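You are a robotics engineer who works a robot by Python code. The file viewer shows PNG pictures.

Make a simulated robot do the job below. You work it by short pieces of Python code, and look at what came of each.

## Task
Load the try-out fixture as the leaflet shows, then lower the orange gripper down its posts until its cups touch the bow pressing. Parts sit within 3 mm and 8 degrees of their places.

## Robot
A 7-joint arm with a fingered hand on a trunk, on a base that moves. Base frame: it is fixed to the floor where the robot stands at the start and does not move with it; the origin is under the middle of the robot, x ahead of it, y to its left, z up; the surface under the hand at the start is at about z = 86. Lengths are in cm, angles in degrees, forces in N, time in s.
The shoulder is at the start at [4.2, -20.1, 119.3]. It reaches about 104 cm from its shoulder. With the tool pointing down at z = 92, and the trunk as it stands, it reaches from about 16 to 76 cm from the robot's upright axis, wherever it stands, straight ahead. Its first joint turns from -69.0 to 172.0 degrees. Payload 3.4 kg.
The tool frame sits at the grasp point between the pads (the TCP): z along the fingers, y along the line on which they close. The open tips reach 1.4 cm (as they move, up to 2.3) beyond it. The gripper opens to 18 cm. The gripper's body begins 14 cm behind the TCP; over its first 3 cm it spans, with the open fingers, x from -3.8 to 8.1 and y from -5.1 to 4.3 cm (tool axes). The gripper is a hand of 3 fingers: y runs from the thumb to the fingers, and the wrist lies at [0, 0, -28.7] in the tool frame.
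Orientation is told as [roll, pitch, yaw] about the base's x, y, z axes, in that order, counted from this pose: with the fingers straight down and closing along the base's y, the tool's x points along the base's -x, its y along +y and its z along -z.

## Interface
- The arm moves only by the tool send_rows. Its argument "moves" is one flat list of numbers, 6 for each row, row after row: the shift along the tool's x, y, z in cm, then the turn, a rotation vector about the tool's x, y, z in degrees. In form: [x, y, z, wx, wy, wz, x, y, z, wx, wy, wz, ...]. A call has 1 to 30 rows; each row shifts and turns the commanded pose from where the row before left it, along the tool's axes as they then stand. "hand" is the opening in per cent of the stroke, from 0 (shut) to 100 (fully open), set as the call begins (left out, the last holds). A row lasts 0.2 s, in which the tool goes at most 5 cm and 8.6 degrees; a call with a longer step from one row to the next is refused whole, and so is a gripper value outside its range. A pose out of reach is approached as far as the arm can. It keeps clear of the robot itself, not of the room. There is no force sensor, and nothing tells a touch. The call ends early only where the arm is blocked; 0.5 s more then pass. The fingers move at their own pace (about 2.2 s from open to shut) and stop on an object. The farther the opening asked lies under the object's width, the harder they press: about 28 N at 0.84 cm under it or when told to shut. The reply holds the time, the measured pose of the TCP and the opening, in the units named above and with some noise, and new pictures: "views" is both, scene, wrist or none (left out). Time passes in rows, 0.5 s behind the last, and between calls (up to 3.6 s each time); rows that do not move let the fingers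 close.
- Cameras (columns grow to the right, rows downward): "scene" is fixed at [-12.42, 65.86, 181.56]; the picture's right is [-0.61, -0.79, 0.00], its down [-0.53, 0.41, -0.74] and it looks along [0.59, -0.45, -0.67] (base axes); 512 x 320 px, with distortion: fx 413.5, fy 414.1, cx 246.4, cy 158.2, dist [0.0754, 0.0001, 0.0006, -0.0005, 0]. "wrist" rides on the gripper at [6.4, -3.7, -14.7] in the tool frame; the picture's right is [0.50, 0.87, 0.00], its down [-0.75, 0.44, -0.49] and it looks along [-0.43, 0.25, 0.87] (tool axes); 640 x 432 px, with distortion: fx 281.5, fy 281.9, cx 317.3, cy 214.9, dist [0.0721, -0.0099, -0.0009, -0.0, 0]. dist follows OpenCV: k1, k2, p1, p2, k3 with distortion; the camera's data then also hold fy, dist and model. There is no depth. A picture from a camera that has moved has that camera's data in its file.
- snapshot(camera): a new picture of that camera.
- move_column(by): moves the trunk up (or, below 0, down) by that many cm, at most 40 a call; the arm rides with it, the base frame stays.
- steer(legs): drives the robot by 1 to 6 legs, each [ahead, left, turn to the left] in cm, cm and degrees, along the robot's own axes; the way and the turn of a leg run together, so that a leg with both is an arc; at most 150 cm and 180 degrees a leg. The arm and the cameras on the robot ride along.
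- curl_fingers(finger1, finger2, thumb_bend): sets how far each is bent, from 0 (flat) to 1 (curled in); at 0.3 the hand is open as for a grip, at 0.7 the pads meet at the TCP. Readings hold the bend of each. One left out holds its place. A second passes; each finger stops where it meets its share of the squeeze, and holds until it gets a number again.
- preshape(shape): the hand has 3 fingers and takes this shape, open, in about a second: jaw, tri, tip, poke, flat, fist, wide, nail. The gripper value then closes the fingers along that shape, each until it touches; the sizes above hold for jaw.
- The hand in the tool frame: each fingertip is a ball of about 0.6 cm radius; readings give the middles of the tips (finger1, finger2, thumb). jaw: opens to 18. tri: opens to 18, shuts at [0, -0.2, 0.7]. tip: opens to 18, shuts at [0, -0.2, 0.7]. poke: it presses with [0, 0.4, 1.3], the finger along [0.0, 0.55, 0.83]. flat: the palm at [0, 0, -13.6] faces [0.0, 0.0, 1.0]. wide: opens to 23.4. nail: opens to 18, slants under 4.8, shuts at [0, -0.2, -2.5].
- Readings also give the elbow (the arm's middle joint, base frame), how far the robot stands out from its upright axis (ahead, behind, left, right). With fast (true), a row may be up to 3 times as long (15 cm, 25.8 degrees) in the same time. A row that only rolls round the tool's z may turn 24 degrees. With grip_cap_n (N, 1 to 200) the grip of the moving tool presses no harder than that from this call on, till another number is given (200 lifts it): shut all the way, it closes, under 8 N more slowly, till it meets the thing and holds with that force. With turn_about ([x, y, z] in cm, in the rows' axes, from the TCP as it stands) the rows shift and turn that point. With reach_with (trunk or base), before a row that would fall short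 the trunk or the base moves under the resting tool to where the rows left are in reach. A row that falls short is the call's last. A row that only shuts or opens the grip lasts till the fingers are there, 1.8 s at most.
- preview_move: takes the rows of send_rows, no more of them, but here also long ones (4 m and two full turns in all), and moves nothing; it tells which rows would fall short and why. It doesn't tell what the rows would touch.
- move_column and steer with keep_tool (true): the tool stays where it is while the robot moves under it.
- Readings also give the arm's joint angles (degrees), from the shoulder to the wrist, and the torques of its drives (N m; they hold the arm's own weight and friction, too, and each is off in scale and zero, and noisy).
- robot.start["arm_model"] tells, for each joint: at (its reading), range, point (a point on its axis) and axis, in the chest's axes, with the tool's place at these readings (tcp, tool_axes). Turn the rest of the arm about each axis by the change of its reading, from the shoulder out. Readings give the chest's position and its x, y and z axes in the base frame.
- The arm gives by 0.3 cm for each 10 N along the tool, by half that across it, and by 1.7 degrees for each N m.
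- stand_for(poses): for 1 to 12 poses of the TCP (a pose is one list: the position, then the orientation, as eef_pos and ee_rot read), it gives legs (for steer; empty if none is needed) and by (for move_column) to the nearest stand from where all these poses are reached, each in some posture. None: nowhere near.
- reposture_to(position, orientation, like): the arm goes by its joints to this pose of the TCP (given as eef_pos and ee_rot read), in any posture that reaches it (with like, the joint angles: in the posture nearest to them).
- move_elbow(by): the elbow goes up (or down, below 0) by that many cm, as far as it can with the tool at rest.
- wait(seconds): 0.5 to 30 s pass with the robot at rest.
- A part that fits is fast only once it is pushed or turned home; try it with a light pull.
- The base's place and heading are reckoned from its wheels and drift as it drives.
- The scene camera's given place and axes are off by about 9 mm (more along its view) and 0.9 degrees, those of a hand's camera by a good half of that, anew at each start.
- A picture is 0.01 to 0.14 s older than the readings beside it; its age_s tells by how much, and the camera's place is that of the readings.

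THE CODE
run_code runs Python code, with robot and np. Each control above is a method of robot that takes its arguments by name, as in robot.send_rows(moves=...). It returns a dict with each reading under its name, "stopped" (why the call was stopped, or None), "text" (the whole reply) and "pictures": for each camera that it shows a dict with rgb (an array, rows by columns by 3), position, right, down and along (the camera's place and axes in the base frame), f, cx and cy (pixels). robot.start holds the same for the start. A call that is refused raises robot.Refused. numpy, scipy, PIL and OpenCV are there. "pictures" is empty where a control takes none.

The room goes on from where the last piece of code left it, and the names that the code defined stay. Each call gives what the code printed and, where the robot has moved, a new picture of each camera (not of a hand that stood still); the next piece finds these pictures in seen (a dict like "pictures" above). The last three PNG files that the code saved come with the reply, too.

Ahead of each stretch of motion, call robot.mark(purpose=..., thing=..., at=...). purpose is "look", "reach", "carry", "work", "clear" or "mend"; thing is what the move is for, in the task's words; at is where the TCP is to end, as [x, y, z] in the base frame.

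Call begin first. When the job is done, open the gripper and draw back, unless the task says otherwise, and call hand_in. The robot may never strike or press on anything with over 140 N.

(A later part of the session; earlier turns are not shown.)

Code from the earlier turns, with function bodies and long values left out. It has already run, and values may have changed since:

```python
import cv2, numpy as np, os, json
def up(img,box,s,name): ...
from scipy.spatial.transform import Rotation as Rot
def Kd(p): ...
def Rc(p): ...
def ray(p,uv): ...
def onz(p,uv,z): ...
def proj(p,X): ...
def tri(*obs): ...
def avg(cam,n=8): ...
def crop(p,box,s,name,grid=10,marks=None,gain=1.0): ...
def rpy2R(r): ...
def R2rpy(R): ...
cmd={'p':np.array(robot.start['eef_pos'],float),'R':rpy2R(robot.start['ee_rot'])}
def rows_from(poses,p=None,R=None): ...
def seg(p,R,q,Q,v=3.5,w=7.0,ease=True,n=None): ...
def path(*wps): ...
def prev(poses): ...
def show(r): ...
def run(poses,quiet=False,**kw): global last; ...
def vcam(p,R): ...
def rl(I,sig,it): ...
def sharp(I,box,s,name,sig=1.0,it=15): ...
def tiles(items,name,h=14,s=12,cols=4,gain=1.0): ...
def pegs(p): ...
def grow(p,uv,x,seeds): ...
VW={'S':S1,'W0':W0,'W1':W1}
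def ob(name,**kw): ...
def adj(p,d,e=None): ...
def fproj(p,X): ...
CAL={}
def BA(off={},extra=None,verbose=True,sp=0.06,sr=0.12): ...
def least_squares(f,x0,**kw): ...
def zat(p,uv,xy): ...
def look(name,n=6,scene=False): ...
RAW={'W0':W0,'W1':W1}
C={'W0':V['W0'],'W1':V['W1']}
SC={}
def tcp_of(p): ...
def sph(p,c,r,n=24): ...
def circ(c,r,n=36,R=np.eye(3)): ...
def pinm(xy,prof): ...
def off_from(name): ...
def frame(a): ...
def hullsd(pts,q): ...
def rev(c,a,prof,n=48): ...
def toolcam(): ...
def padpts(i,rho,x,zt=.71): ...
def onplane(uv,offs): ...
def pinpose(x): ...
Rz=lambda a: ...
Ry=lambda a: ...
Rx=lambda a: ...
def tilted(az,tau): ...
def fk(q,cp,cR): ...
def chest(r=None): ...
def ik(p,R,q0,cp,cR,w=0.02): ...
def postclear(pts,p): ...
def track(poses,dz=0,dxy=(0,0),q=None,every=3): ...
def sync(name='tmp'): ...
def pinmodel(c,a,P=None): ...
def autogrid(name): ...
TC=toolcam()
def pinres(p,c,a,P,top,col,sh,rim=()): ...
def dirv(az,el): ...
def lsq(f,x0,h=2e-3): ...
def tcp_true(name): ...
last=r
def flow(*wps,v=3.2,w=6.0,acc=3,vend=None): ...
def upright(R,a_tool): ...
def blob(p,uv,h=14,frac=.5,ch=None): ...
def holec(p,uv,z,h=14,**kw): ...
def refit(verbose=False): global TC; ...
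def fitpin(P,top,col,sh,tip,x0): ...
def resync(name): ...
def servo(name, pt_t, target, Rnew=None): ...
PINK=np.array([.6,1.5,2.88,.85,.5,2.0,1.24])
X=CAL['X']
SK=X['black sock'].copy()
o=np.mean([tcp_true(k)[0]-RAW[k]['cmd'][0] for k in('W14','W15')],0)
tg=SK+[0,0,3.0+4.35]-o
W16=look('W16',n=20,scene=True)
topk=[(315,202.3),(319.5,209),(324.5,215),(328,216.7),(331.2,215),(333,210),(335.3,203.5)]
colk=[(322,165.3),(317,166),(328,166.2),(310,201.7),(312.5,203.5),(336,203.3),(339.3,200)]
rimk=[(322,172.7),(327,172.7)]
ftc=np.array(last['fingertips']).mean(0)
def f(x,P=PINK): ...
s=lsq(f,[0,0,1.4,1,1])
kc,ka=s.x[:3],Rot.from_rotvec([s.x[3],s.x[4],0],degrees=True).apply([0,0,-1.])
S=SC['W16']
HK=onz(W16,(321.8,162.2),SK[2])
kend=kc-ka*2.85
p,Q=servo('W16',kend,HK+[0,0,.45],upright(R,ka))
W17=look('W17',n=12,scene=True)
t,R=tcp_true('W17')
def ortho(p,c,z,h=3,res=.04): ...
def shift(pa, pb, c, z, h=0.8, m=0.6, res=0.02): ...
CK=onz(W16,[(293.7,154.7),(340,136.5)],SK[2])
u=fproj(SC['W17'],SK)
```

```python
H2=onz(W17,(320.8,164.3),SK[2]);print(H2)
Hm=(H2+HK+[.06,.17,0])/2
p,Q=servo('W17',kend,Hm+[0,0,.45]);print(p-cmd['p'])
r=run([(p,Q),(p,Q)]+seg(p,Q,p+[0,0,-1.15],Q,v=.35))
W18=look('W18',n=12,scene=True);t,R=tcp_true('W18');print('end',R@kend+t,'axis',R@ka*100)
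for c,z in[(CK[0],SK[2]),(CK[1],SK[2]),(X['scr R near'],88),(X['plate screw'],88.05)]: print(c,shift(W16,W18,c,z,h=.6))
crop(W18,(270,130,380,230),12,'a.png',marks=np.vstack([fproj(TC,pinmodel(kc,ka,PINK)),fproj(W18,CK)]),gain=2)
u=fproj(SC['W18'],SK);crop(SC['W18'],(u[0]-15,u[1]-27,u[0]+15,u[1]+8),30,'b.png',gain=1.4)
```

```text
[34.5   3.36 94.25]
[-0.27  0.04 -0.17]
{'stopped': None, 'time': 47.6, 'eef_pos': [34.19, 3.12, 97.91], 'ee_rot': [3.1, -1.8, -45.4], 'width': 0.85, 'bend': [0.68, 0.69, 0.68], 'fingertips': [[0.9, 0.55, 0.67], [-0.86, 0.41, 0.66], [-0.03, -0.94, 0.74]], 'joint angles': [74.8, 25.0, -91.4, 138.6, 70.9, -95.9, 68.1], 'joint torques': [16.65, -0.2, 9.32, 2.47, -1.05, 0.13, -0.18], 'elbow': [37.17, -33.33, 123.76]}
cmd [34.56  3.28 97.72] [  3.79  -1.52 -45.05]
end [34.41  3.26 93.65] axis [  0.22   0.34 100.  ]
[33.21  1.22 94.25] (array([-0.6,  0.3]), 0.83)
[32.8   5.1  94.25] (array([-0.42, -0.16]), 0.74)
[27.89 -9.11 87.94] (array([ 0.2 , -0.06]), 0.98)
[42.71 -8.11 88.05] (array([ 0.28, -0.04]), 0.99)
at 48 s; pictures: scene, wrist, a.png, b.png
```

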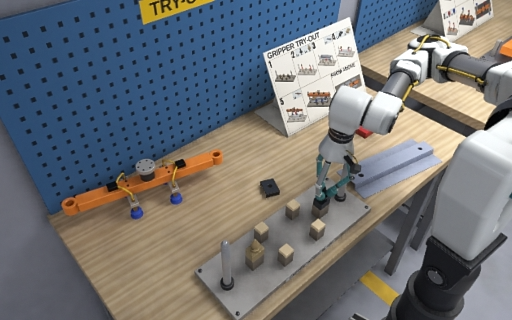

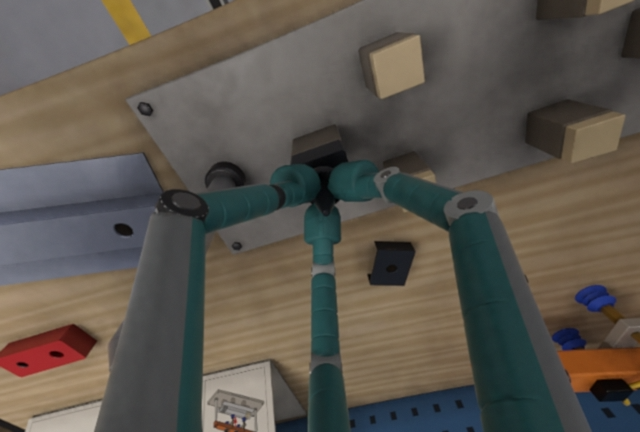

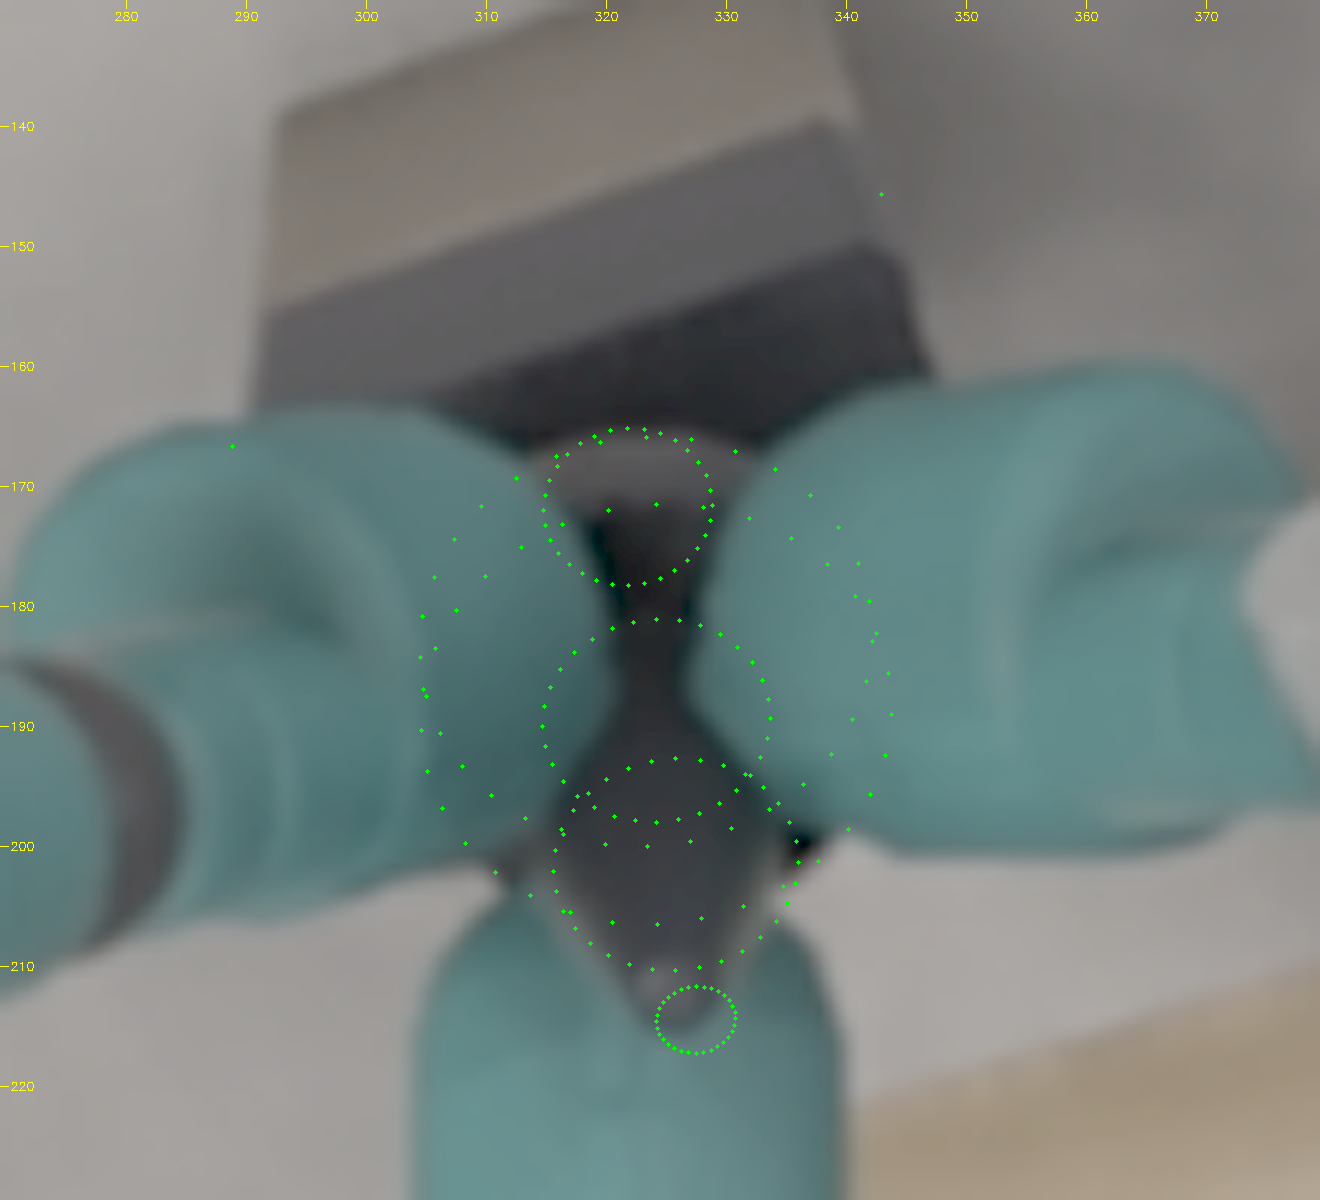

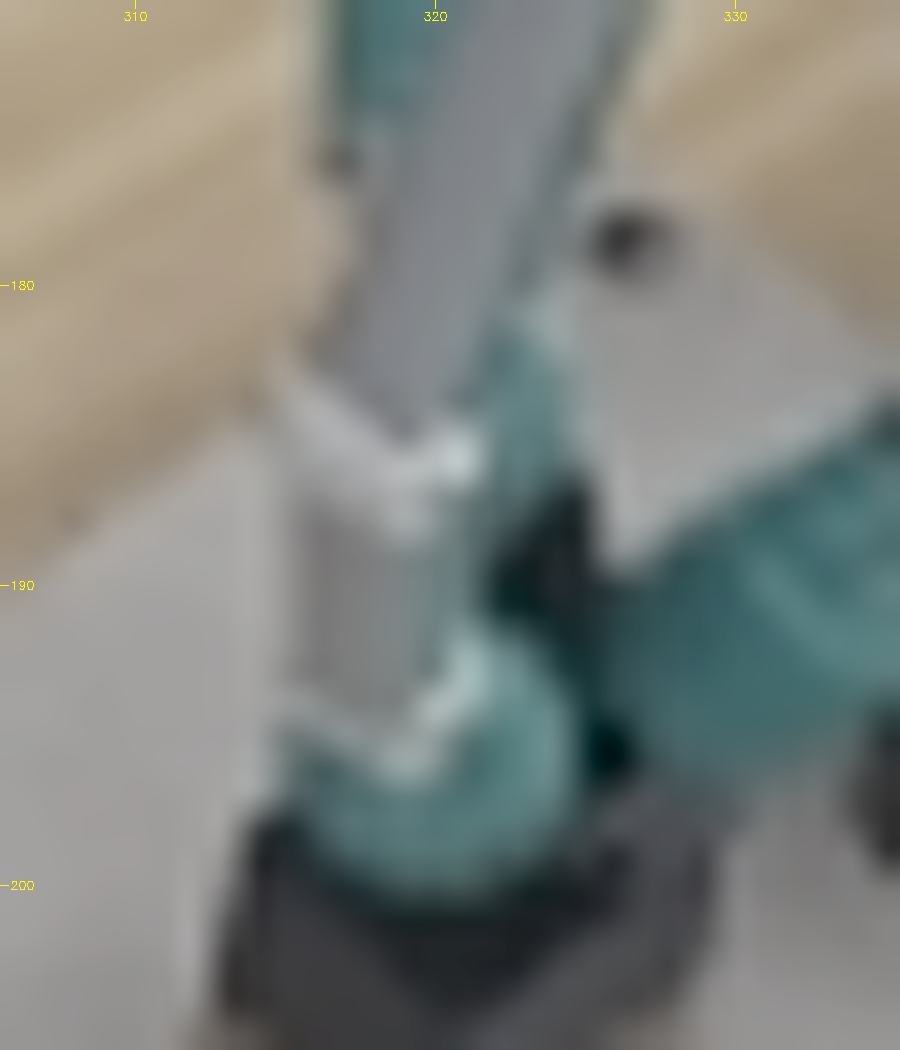

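```python
robot.mark(purpose='work',thing='black pin',at=[float(x) for x in SK+[0,0,2.2]])
r=run(path((cmd['p']+[.12,-.05,-1.65],None,dict(v=.4))))
W19=look('W19',n=8,scene=True);t,R=tcp_true('W19');print('end',R@kend+t,'axis',R@ka*100)
crop(W19,(270,130,380,230),12,'a.png',marks=np.vstack([fproj(TC,pinmodel(kc,ka,PINK)),fproj(W19,CK)]),gain=2)
```

```text
{'stopped': None, 'time': 49.1, 'eef_pos': [34.38, 3.05, 96.57], 'ee_rot': [3.3, -1.8, -45.4], 'width': 0.89, 'bend': [0.68, 0.69, 0.68], 'fingertips': [[0.9, 0.55, 0.67], [-0.83, 0.49, 0.65], [0.04, -0.9, 0.62]], 'joint angles': [73.6, 25.3, -92.7, 137.9, 68.8, -95.1, 67.3], 'joint torques': [14.04, 0.53, 6.09, 0.69, -0.42, -0.02, -0.16], 'elbow': [36.87, -33.64, 123.09]}
cmd [34.68  3.23 96.07] [  3.79  -1.52 -45.05]
end [34.52  3.26 92.31] axis [  0.38   0.07 100.  ]
at 49 s; pictures: scene, wrist, a.png
```

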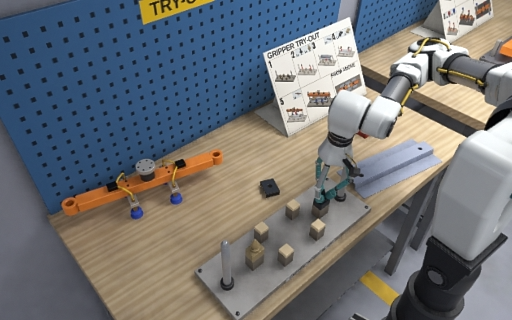

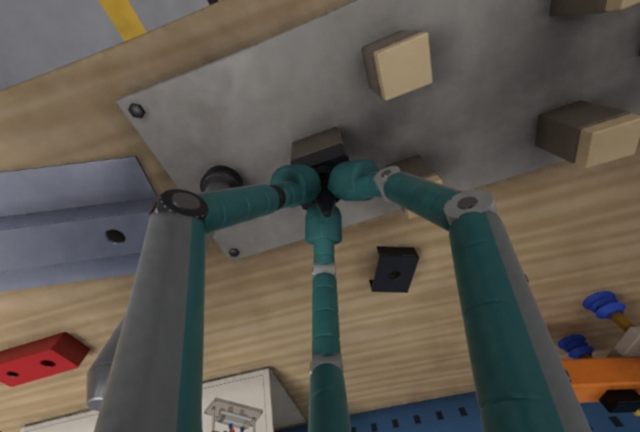

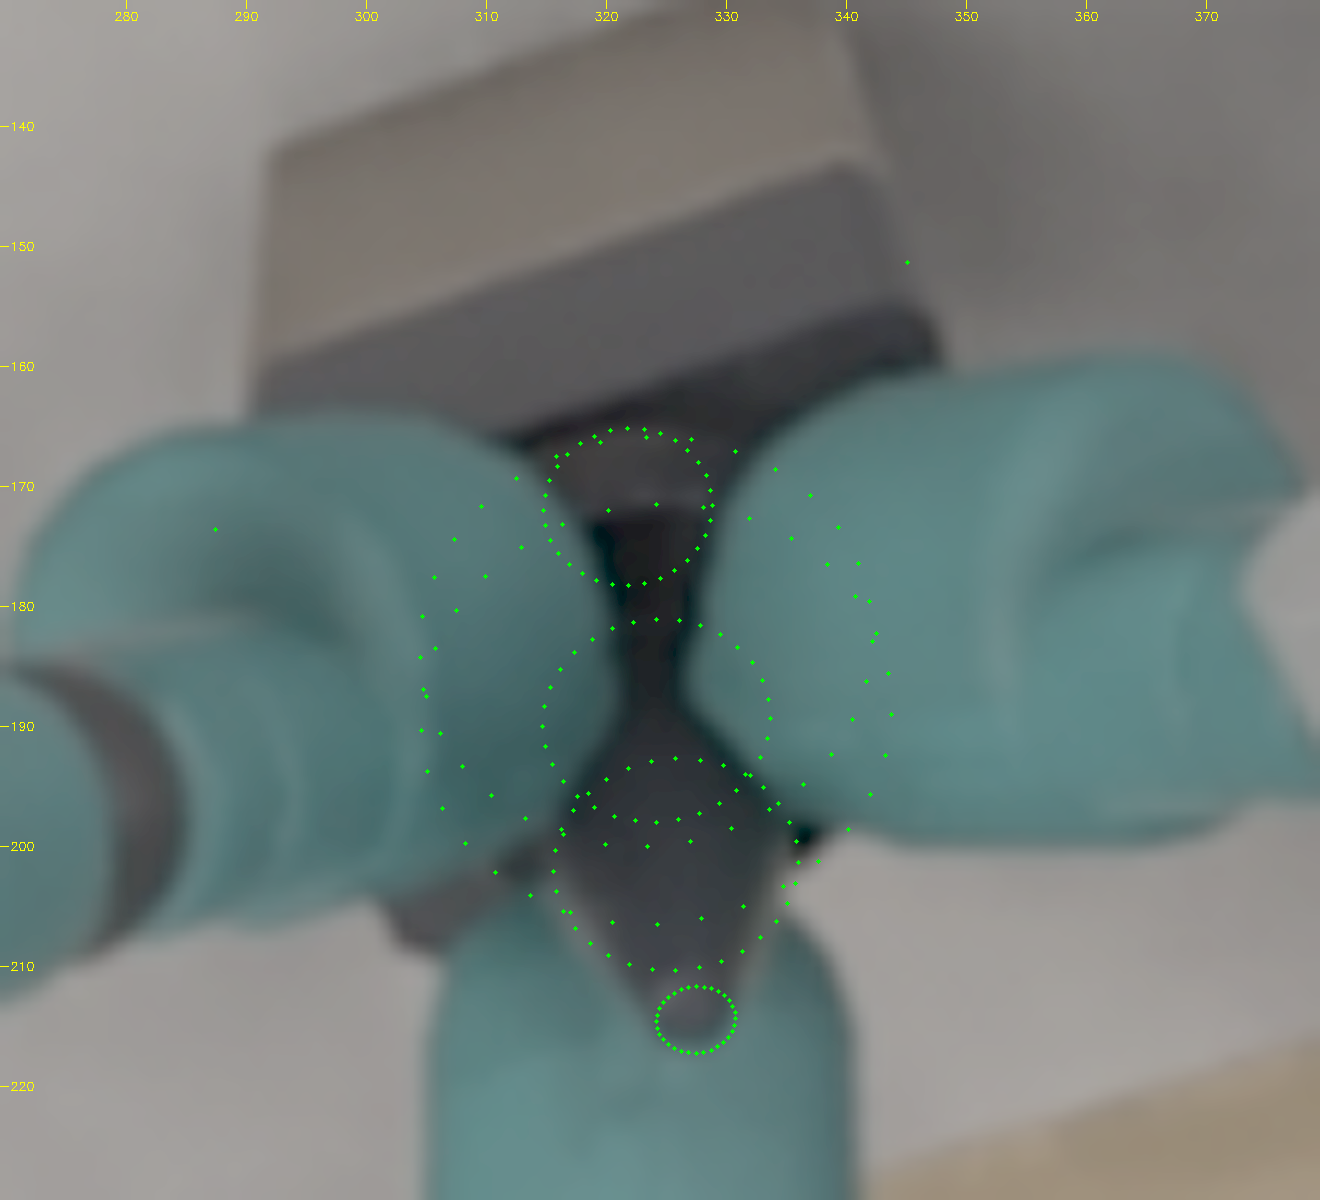

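```python
for k in('W16','W19'):
    VW[k]=RAW[k]; autogrid(k)
W16=C['W16'];W19=C['W19'];X=CAL['X']
ks=['scr R near','plate screw','black cap hole','leaf BL']
tiles([(W16,fproj(W16,X[k]),k) for k in ks]+[(W19,fproj(W19,X[k]),k) for k in ks]+[(W16,(169.5,147),'fl'),(W19,(136,156.5),'fl'),(W19,fproj(W19,X['bow hole L']),'hole'),(C['W8'],(59,143),'fl')],'a.png',h=16,s=11,gain=1.3)
crop(W19,(0,140,200,310),7,'b.png')
crop(C['W8'],(0,130,130,260),9,'c.png')
```

```text
W16 6 [ 0.07 -0.14] [0.04 0.01]
W19 5 [ 0.01 -0.11] [0.01 0.01]
at 49 s; pictures: a.png, b.png, c.png
```

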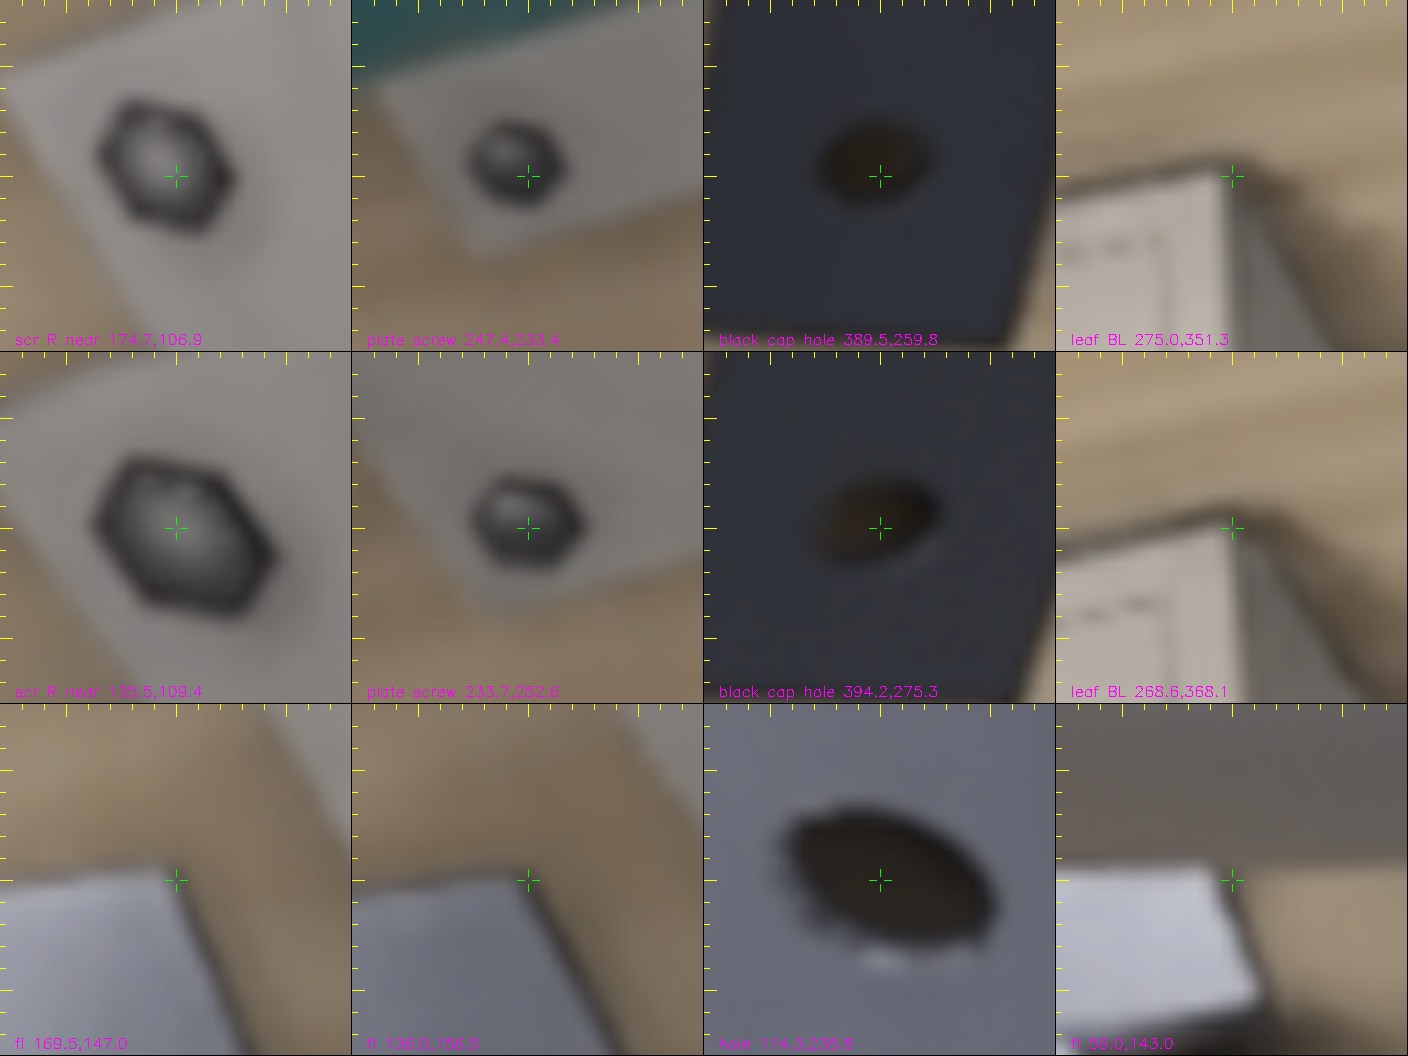

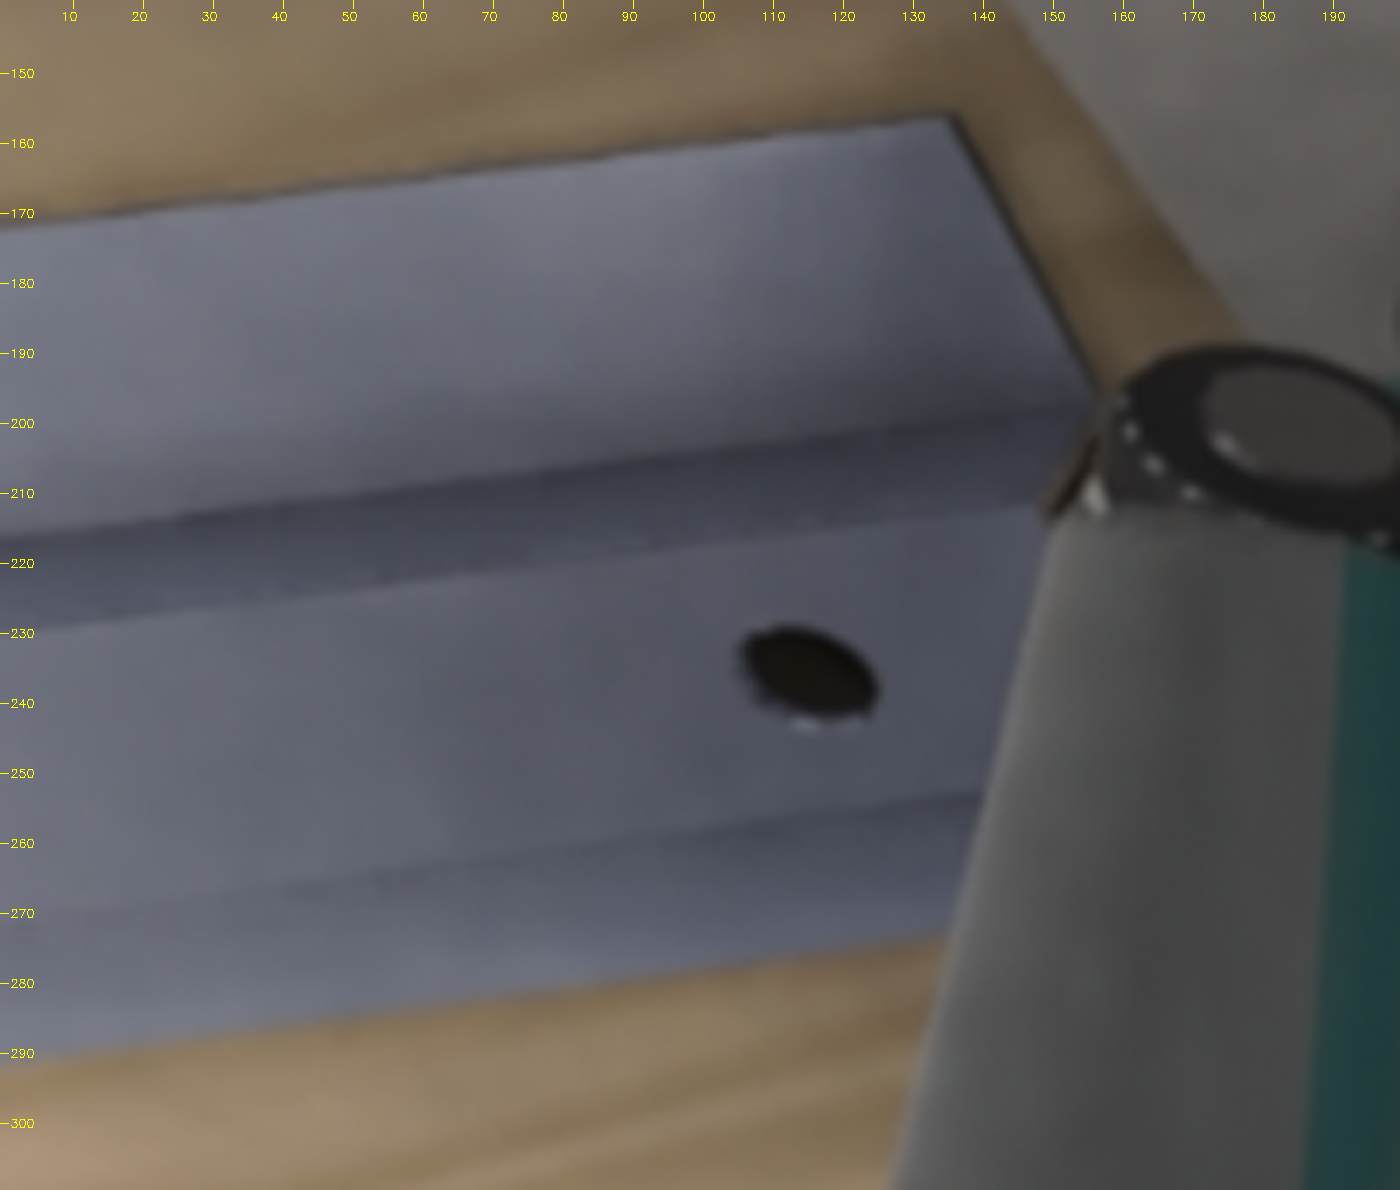

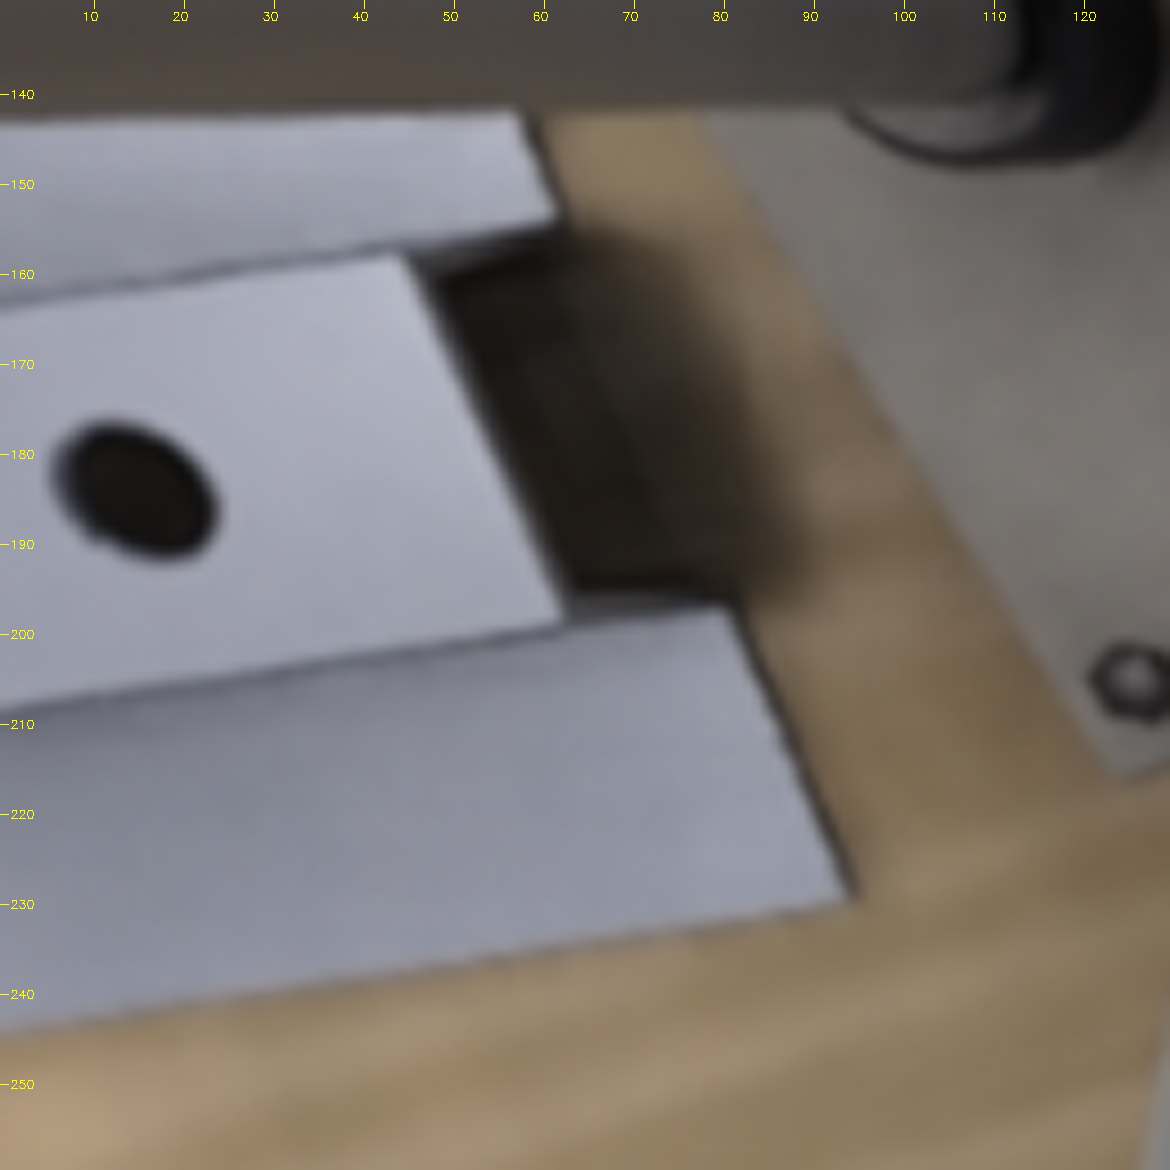

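```python
ob('scr R near',W16=(173.7,106.1),W19=(136.3,110.2));ob('plate screw',W16=(246.4,232),W19=(233.7,252.1));ob('black cap hole',W16=(389,258.7),W19=(393.7,275.0));ob('leaf BL',W16=(274.2,350.7),W19=(268,367.8))
ob('bow fl near',W16=(168.3,145.8),W19=(134.7,156.1),S=(364,198.3));ob('bow hole L',W19=(114.7,235.8));ob('black sock',W16=(321.8,162.2))
ob('crown nL',W8=(44.3,157.7),S=(354.7,183.5));ob('crown fL',W8=(62.3,198.7),W0=(304,17.5))
refit(True);X=CAL['X'];S=CAL['V']['S'];W19=C['W19'];W8=C['W8']
zc=X['bow hole L'][2]
hR=onz(S,(419.6,148.2),zc);print(hR,np.linalg.norm(hR-X['bow hole L']))
e=onz(W19,[(0,172.3),(134.7,156.1)],86.1);print(e,np.degrees(np.arctan2(*(e[1]-e[0])[[1,0]])))
e=onz(C['W2'],[(0,21),(387.4,87)],86.1);print(e,np.degrees(np.arctan2(*(e[1]-e[0])[[1,0]])))
d=X['bow hole L']-hR;print(np.degrees(np.arctan2(d[1],d[0])))
print(onz(W8,[(44.3,157.7),(62.3,198.7)],zc),onz(W8,[(61.5,153.5),(80,197.3)],86.1))
print('sockets',X['brass sock'],X['black sock'],np.linalg.norm(X['brass sock']-X['black sock']))
```

```text
cost 32.35255531303046 ds [ 0.1   0.65 -0.29 -1.38  0.1  -0.04] dw [-0.35 -0.03 -0.19 -0.24  0.28  0.18] sd [0.17 0.12 0.13 0.09 0.1  0.1 ] g [82.4  60.1  88.47  3.64  3.81  3.81]
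{'W0': [0.05, -0.01, -0.01, 0.07, 0.03, -0.01], 'W1': [-0.11, -0.05, -0.06, 0.04, 0.05, -0.14], 'W2': [0.02, -0.05, 0.02, -0.06, -0.01, 0.03], 'W3': [0.07, 0.03, 0.01, 0.01, -0.1, 0.03], 'W4': [0.03, 0.01, 0.03, -0.02, 0.02, 0.03], 'W8': [-0.11, 0.02, -0.04, 0.05, 0.06, 0.06], 'W9': [-0.02, -0.01, 0.02, 0.01, -0.0, -0.03], 'W16': [0.12, 0.04, 0.01, 0.02, -0.03, 0.03], 'W19': [-0.04, 0.02, 0.05, -0.01, -0.03, -0.02]}
brass cap hole [ 56.05 -27.87  87.7 ] sd [0.14 0.18 0.19] {'S': [0.1, 0.1], 'W0': [-0.1, 0.1], 'W2': [0.0, -0.1], 'W3': [-0.0, 0.1], 'W8': [-0.0, -0.1]}
black cap hole [51.43  7.69 87.7 ] sd [0.12 0.16 0.16] {'S': [0.0, -0.0], 'W0': [0.0, 0.2], 'W2': [-0.0, -0.0], 'W8': [-0.0, -0.1], 'W16': [-0.2, 0.1], 'W19': [0.1, -0.1]}
plate screw [42.69 -8.09 88.01] sd [0.12 0.16 0.16] {'S': [0.3, 0.1], 'W0': [0.1, 0.0], 'W2': [0.1, 0.0], 'W3': [-0.1, -0.1], 'W8': [-0.0, -0.1], 'W16': [0.1, 0.2], 'W19': [0.0, 0.1]}
leaf BL [ 66.53 -13.31  86.4 ] sd [0.13 0.16 0.17] {'S': [-0.0, 0.1], 'W0': [0.3, -0.2], 'W1': [-0.1, -0.3], 'W2': [-0.1, 0.2], 'W3': [-0.1, 0.3], 'W16': [-0.1, -0.0], 'W19': [0.3, -0.0]}
leaf TL [ 81.63 -13.01 112.5 ] sd [0.15 0.16 0.14] {'S': [0.1, 0.2], 'W0': [-0.5, 0.2], 'W1': [0.2, -0.4], 'W4': [0.2, 0.0]}
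bow corner [ 44.44 -14.39  86.05] sd [0.12 0.17 0.17] {'S': [-0.6, -0.5], 'W0': [-0.2, 0.5], 'W2': [-0.2, -0.3], 'W3': [0.0, -0.1], 'W8': [-0.0, -0.1]}
black sock [34.55  3.29 94.24] sd [0.13 0.16 0.16] {'S': [-0.1, -0.0], 'W0': [-0.3, 0.3], 'W8': [-0.0, -0.3], 'W16': [-0.0, 0.0]}
brass sock [32.83 28.3  94.17] sd [0.14 0.17 0.17] {'S': [-0.3, 0.0], 'W0': [-0.0, 0.0], 'W9': [-0.1, -0.0]}
gr R [66.99 16.6  94.55] sd [0.16 0.16 0.2 ] {'S': [0.2, 0.2], 'W0': [-0.1, 0.1], 'W8': [0.0, 0.0]}
gr L [74.78 59.06 94.54] sd [0.19 0.23 0.19] {'S': [0.2, 0.3], 'W0': [-0.1, 0.3]}
flange [71.04 37.7  99.04] sd [0.17 0.2  0.19] {'S': [0.2, 0.3], 'W0': [-0.1, 0.3]}
screw L near [24.74 39.73 87.93] sd [0.17 0.19 0.18] {'S': [0.1, -0.1], 'W0': [-0.0, -0.1], 'W9': [0.1, 0.0]}
leaf TR [ 82.69 -55.42 112.4 ] sd [0.4  0.31 0.17] {'W1': [-0.0, 0.0], 'S': [-0.1, 0.1]}
bcap c1 [ 58.31 -25.15  87.64] sd [0.14 0.17 0.19] {'W0': [-0.2, -0.1], 'W1': [-0.2, -0.1], 'S': [0.4, -0.2], 'W2': [0.2, 0.3], 'W3': [0.2, -0.2]}
bcap c2 [ 59.19 -29.42  87.74] sd [0.15 0.18 0.21] {'W0': [0.1, 0.2], 'W1': [-0.0, -0.1], 'S': [0.3, -0.2]}
black pin tip [58.67 -4.17 91.52] sd [0.11 0.16 0.16] {'S': [0.1, -0.0], 'W1': [0.2, 0.5], 'W2': [-0.2, 0.0], 'W8': [-0.1, -0.5]}
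brass tip [ 49.19 -20.9   91.41] sd [0.14 0.17 0.3 ] {'W2': [0.0, -0.0], 'W0': [-0.1, 0.0]}
brass collar [ 49.16 -20.87  88.2 ] sd [0.13 0.18 0.24] {'W2': [0.1, 0.2], 'W0': [0.0, -0.1], 'S': [0.1, 0.2]}
black collar [58.63 -4.17 88.33] sd [0.12 0.16 0.17] {'W2': [0.0, -0.1], 'W0': [-0.0, -0.1], 'S': [-0.0, 0.3], 'W8': [0.0, 0.2]}
bcap c3 [ 52.96 -26.31  87.63] sd [0.14 0.18 0.17] {'W3': [-0.1, -0.1], 'W4': [0.1, 0.0]}
bcap c3b [ 53.02 -26.38  85.88] sd [0.14 0.18 0.18] {'W3': [0.2, 0.1], 'W4': [-0.2, -0.0]}
scr R near [27.93 -9.07 87.96] sd [0.13 0.19 0.19] {'W8': [-0.0, 0.1], 'S': [-0.2, -0.1], 'W16': [0.1, -0.2], 'W19': [-0.1, 0.1]}
scr L far [39.55 40.68 88.  ] sd [0.17 0.19 0.2 ] {'W8': [0.0, 0.0], 'S': [0.2, 0.1]}
bow hole L [ 37.38 -17.53  88.19] sd [0.13 0.21 0.19] {'W8': [-0.1, 0.1], 'S': [-0.1, 0.1], 'W19': [0.0, -0.1]}
bow fl near [ 31.44 -12.81  85.79] sd [0.16 0.33 0.45] {'W16': [-0.0, 0.1], 'W19': [-0.1, -0.2], 'S': [-0.4, 0.0]}
crown nL [ 35.79 -13.    88.45] sd [0.13 0.26 0.26] {'W8': [-0.0, 0.0], 'S': [-0.1, 0.1]}
crown fL [ 40.19 -13.68  88.42] sd [0.13 0.18 0.19] {'W8': [0.2, 0.6], 'W0': [0.4, -0.6]}
cost 32.35255531303046 [-0.35 -0.03 -0.19 -0.24  0.28  0.18]
[ 33.95 -42.45  88.19] 25.15396381604979
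[[ 29.86 -23.91  86.1 ]
 [ 31.39 -12.6   86.1 ]] 82.31493786042614
[[ 40.22 -46.43  86.1 ]
 [ 44.46 -14.38  86.1 ]] 82.45097965162083
82.1637862073949
[[ 35.74 -13.23  88.19]
 [ 40.11 -13.87  88.19]] [[ 35.44 -13.12  86.1 ]
 [ 40.42 -13.84  86.1 ]]
sockets [32.83 28.3  94.17] [34.55  3.29 94.24] 25.070616319039942
at 49 s; pictures: none, as the robot has not moved
```

```python
resync('W19');cmd['p'][2]-=.25
BA_=82.3;ub=dirv(BA_,0);BC=X['bow hole L']-12.5*ub;BC[2]=88.4
RB=rpy2R([0,0,BA_-180]);BOW_T=np.array([0,-.99,.72])
pg=np.r_[BC[:2],87.2]-RB@BOW_T;print(pg)
robot.mark(purpose='clear',thing='black pin',at=[float(x) for x in cmd['p']+[0,0,13]])
r=run([(cmd['p'],cmd['R'])],hand=55)
ps=flow((cmd['p']+[0,0,8],rpy2R([0,0,-45])),([35.2,-3,110],rpy2R([0,0,-55])),([36,-17,109],rpy2R([0,0,-80])),(pg+[0,0,9],RB),v=3.4,w=7)
prev(ps)
robot.mark(purpose='reach',thing='bow pressing',at=[float(x) for x in pg])
r=run(ps)
W20=look('W20',scene=True);t,R=tcp_true('W20');print(t,R2rpy(R))
def bowmodel(c,R,dense=True):
    P=[]
    for y,z in[(-6.55,-2.3),(-2.5,-2.3),(-2.22,0),(2.22,0),(2.5,-2.3),(6.55,-2.3)]:
        P+=[[x,y,z] for x in np.linspace(-16.5,16.5,23)]
    P=np.vstack([P,circ([12.5,0,0],.82,16),circ([-12.5,0,0],.62,16)])
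    return P@R.T+c
crop(W20,(0,0,640,432),2.4,'a.png',grid=40,marks=fproj(W20,bowmodel(BC,Rz(BA_))))
S=SC['W20'];u=fproj(S,SK);crop(S,(u[0]-15,u[1]-20,u[0]+15,u[1]+12),30,'b.png',gain=1.5,marks=fproj(S,pinmodel(X['black sock']+[0,0,.85],np.array([0,0,1.]),PINK)))
```

```text
[ 36.69 -30.05  87.92]
{'stopped': None, 'time': 51.0, 'eef_pos': [34.37, 2.98, 96.23], 'ee_rot': [3.1, -1.7, -45.4], 'width': 9.85, 'bend': [0.48, 0.48, 0.48], 'fingertips': [[4.87, 2.81, 0.68], [-4.79, 2.78, 0.75], [0.01, -5.59, 0.7]], 'joint angles': [73.4, 25.3, -93.1, 137.8, 68.2, -95.0, 67.3], 'joint torques': [16.94, -0.89, 9.6, 2.82, -0.83, -0.01, -0.07], 'elbow': [36.69, -33.5, 122.68]}
cmd [34.49  3.15 96.31] [  3.47  -1.61 -45.22]
would fall short: row 9, 10, 12 (row 9: joint 3, 4 at its end (1 is at the shoulder); short by 1.2 cm and 2.0 degrees; another posture of the arm reaches the last pose; with reach_with the robot looks for a place from which the rows are in reach)
fingertips at the last pose, as now bent (base frame): [[40.0, -25.8, 96.2], [38.7, -35.3, 96.2], [31.0, -29.4, 96.2]]
{'stopped': None, 'time': 55.0, 'eef_pos': [35.51, -12.22, 109.64], 'ee_rot': [-0.2, 0.0, -71.6], 'width': 9.83, 'bend': [0.48, 0.48, 0.48], 'fingertips': [[4.87, 2.81, 0.68], [-4.79, 2.78, 0.75], [0.01, -5.59, 0.7]], 'joint angles': [155.2, 18.6, -146.3, 143.9, 126.3, -36.5, 55.6], 'joint torques': [12.06, -1.71, 4.55, -4.59, -0.52, -0.07, -0.08], 'elbow': [20.51, -30.7, 166.06]}
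cmd [ 36.69 -30.05  96.92] [  0.    0.  -97.7]
[ 35.75 -12.08 109.72] [  0.06   0.07 -71.46]
at 55 s; pictures: scene, wrist, a.png, b.png
```

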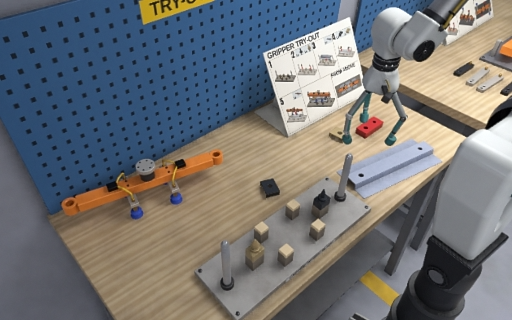

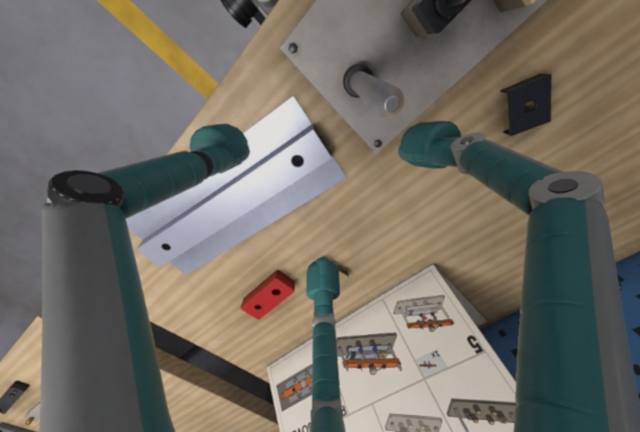

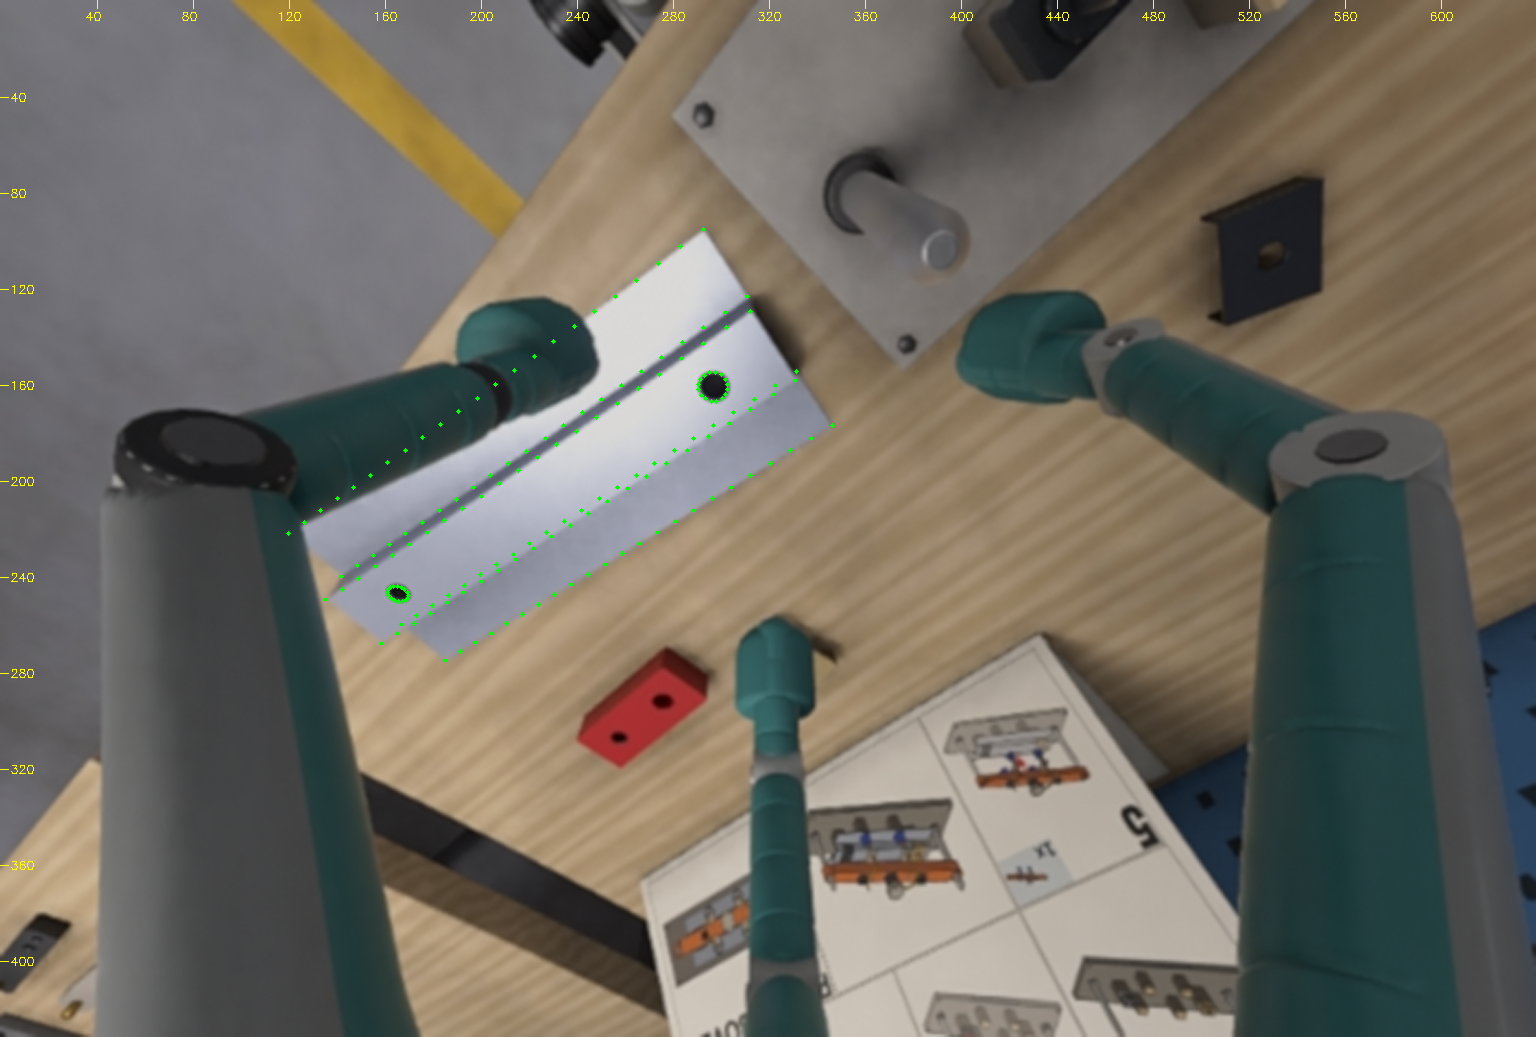

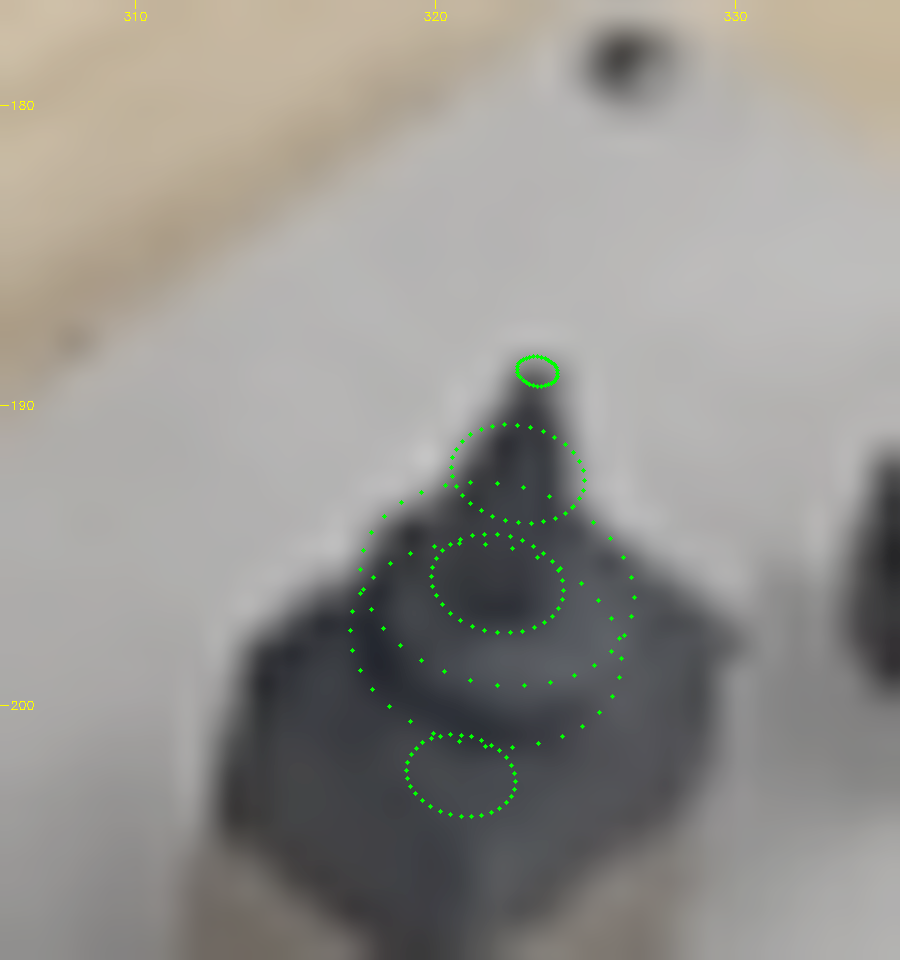

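```python
resync('W20')
def prev(poses):
    if len(poses)>30: poses=poses[len(poses)%2==0::2]
    r=robot.preview_move(moves=rows_from(poses)); print(r['text'].split('\n')[0]); return r['text'].startswith('every row')
print(last['text'])
for mid in([40,-20,108],[42,-21,107]):
  for h in(3.5,0):
    ps=flow((mid,rpy2R([0,0,-85])),(pg+[1.5,0,9],RB),(pg+[0,0,h],RB),v=3.0,w=6); prev(ps)
r=robot.preview_move(moves=rows_from(ps));print(r.keys(),r['text'])
```

```text
time: 55.0
eef_pos: [35.51, -12.22, 109.64]
ee_rot: [-0.2, 0.0, -71.6]
width: 9.83
shape: jaw
bend: [0.48, 0.48, 0.48]
fingertips: [[4.87, 2.81, 0.68], [-4.79, 2.78, 0.75], [0.01, -5.59, 0.7]]
joint angles: [155.2, 18.6, -146.3, 143.9, 126.3, -36.5, 55.6]
joint torques: [12.06, -1.71, 4.55, -4.59, -0.52, -0.07, -0.08]
elbow: [20.51, -30.7, 166.06]
out of reach, approached as far as the arm can: row 9 (row 9: joint 3, 4 at its end (1 is at the shoulder); short by 1.2 cm and 2.0 degrees)
joints allow a turn about the tool's z of: [110.0, -230.0]
trunk travel left (down, up): [-44.3, 9.9]
robot x, y, heading: [0.3, 0.29, -0.0]
stands out: [42.5, 25.6, 23.8, 39.2]
chest position: [0.41, -0.42, 133.8]
chest axes: [[1.0, -0.0001, -0.0073], [0.0001, 1.0, 0.0033], [0.0073, -0.0033, 1.0]]
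every row is in reach
every row is in reach
every row is in reach
every row is in reach
dict_keys(['stopped', 'text', 'every row is in reach', 'fingertips at the last pose, as now bent (base frame)', 'pictures']) every row is in reach
fingertips at the last pose, as now bent (base frame): [[40.0, -25.8, 87.1], [38.7, -35.3, 87.2], [31.0, -29.4, 87.1]]
at 55 s; pictures: scene, wrist
```

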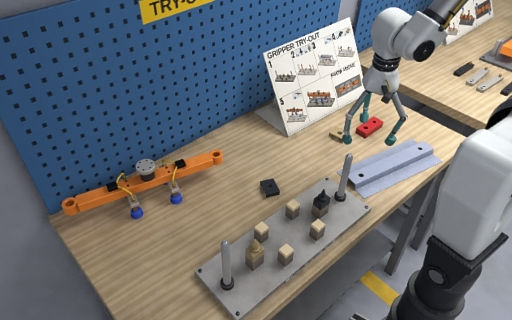

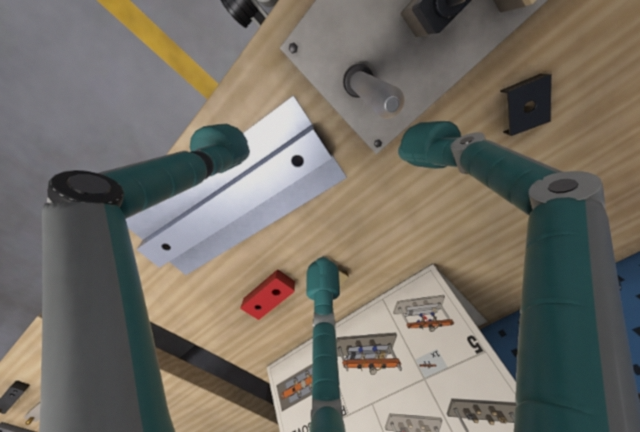

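```python
ps=flow(([41,-20.5,108],rpy2R([0,0,-85])),(pg+[1.5,0,9],RB),(pg+[0,0,3.2],RB),v=2.8,w=6)
if prev(ps):
    r=run(ps)
    W21=look('W21',scene=True);t,R=tcp_true('W21');print(t,R2rpy(R))
    crop(W21,(0,0,640,432),2.4,'a.png',grid=40,marks=fproj(W21,bowmodel(BC,Rz(BA_))))
```

```text
every row is in reach
{'stopped': None, 'time': 58.3, 'eef_pos': [36.62, -30.08, 91.08], 'ee_rot': [-0.1, -0.3, -97.7], 'width': 9.83, 'bend': [0.48, 0.48, 0.48], 'fingertips': [[4.87, 2.81, 0.68], [-4.79, 2.78, 0.75], [0.01, -5.59, 0.7]], 'joint angles': [101.3, 73.5, -129.9, 139.3, 68.8, -69.4, 76.4], 'joint torques': [10.46, -2.84, 8.12, 1.49, -0.88, 0.12, -0.07], 'elbow': [15.73, -56.22, 133.99]}
cmd [ 36.69 -30.05  91.12] [  0.    0.  -97.7]
[ 36.76 -30.07  91.16] [  0.02  -0.22 -97.52]
at 58 s; pictures: scene, wrist, a.png
```

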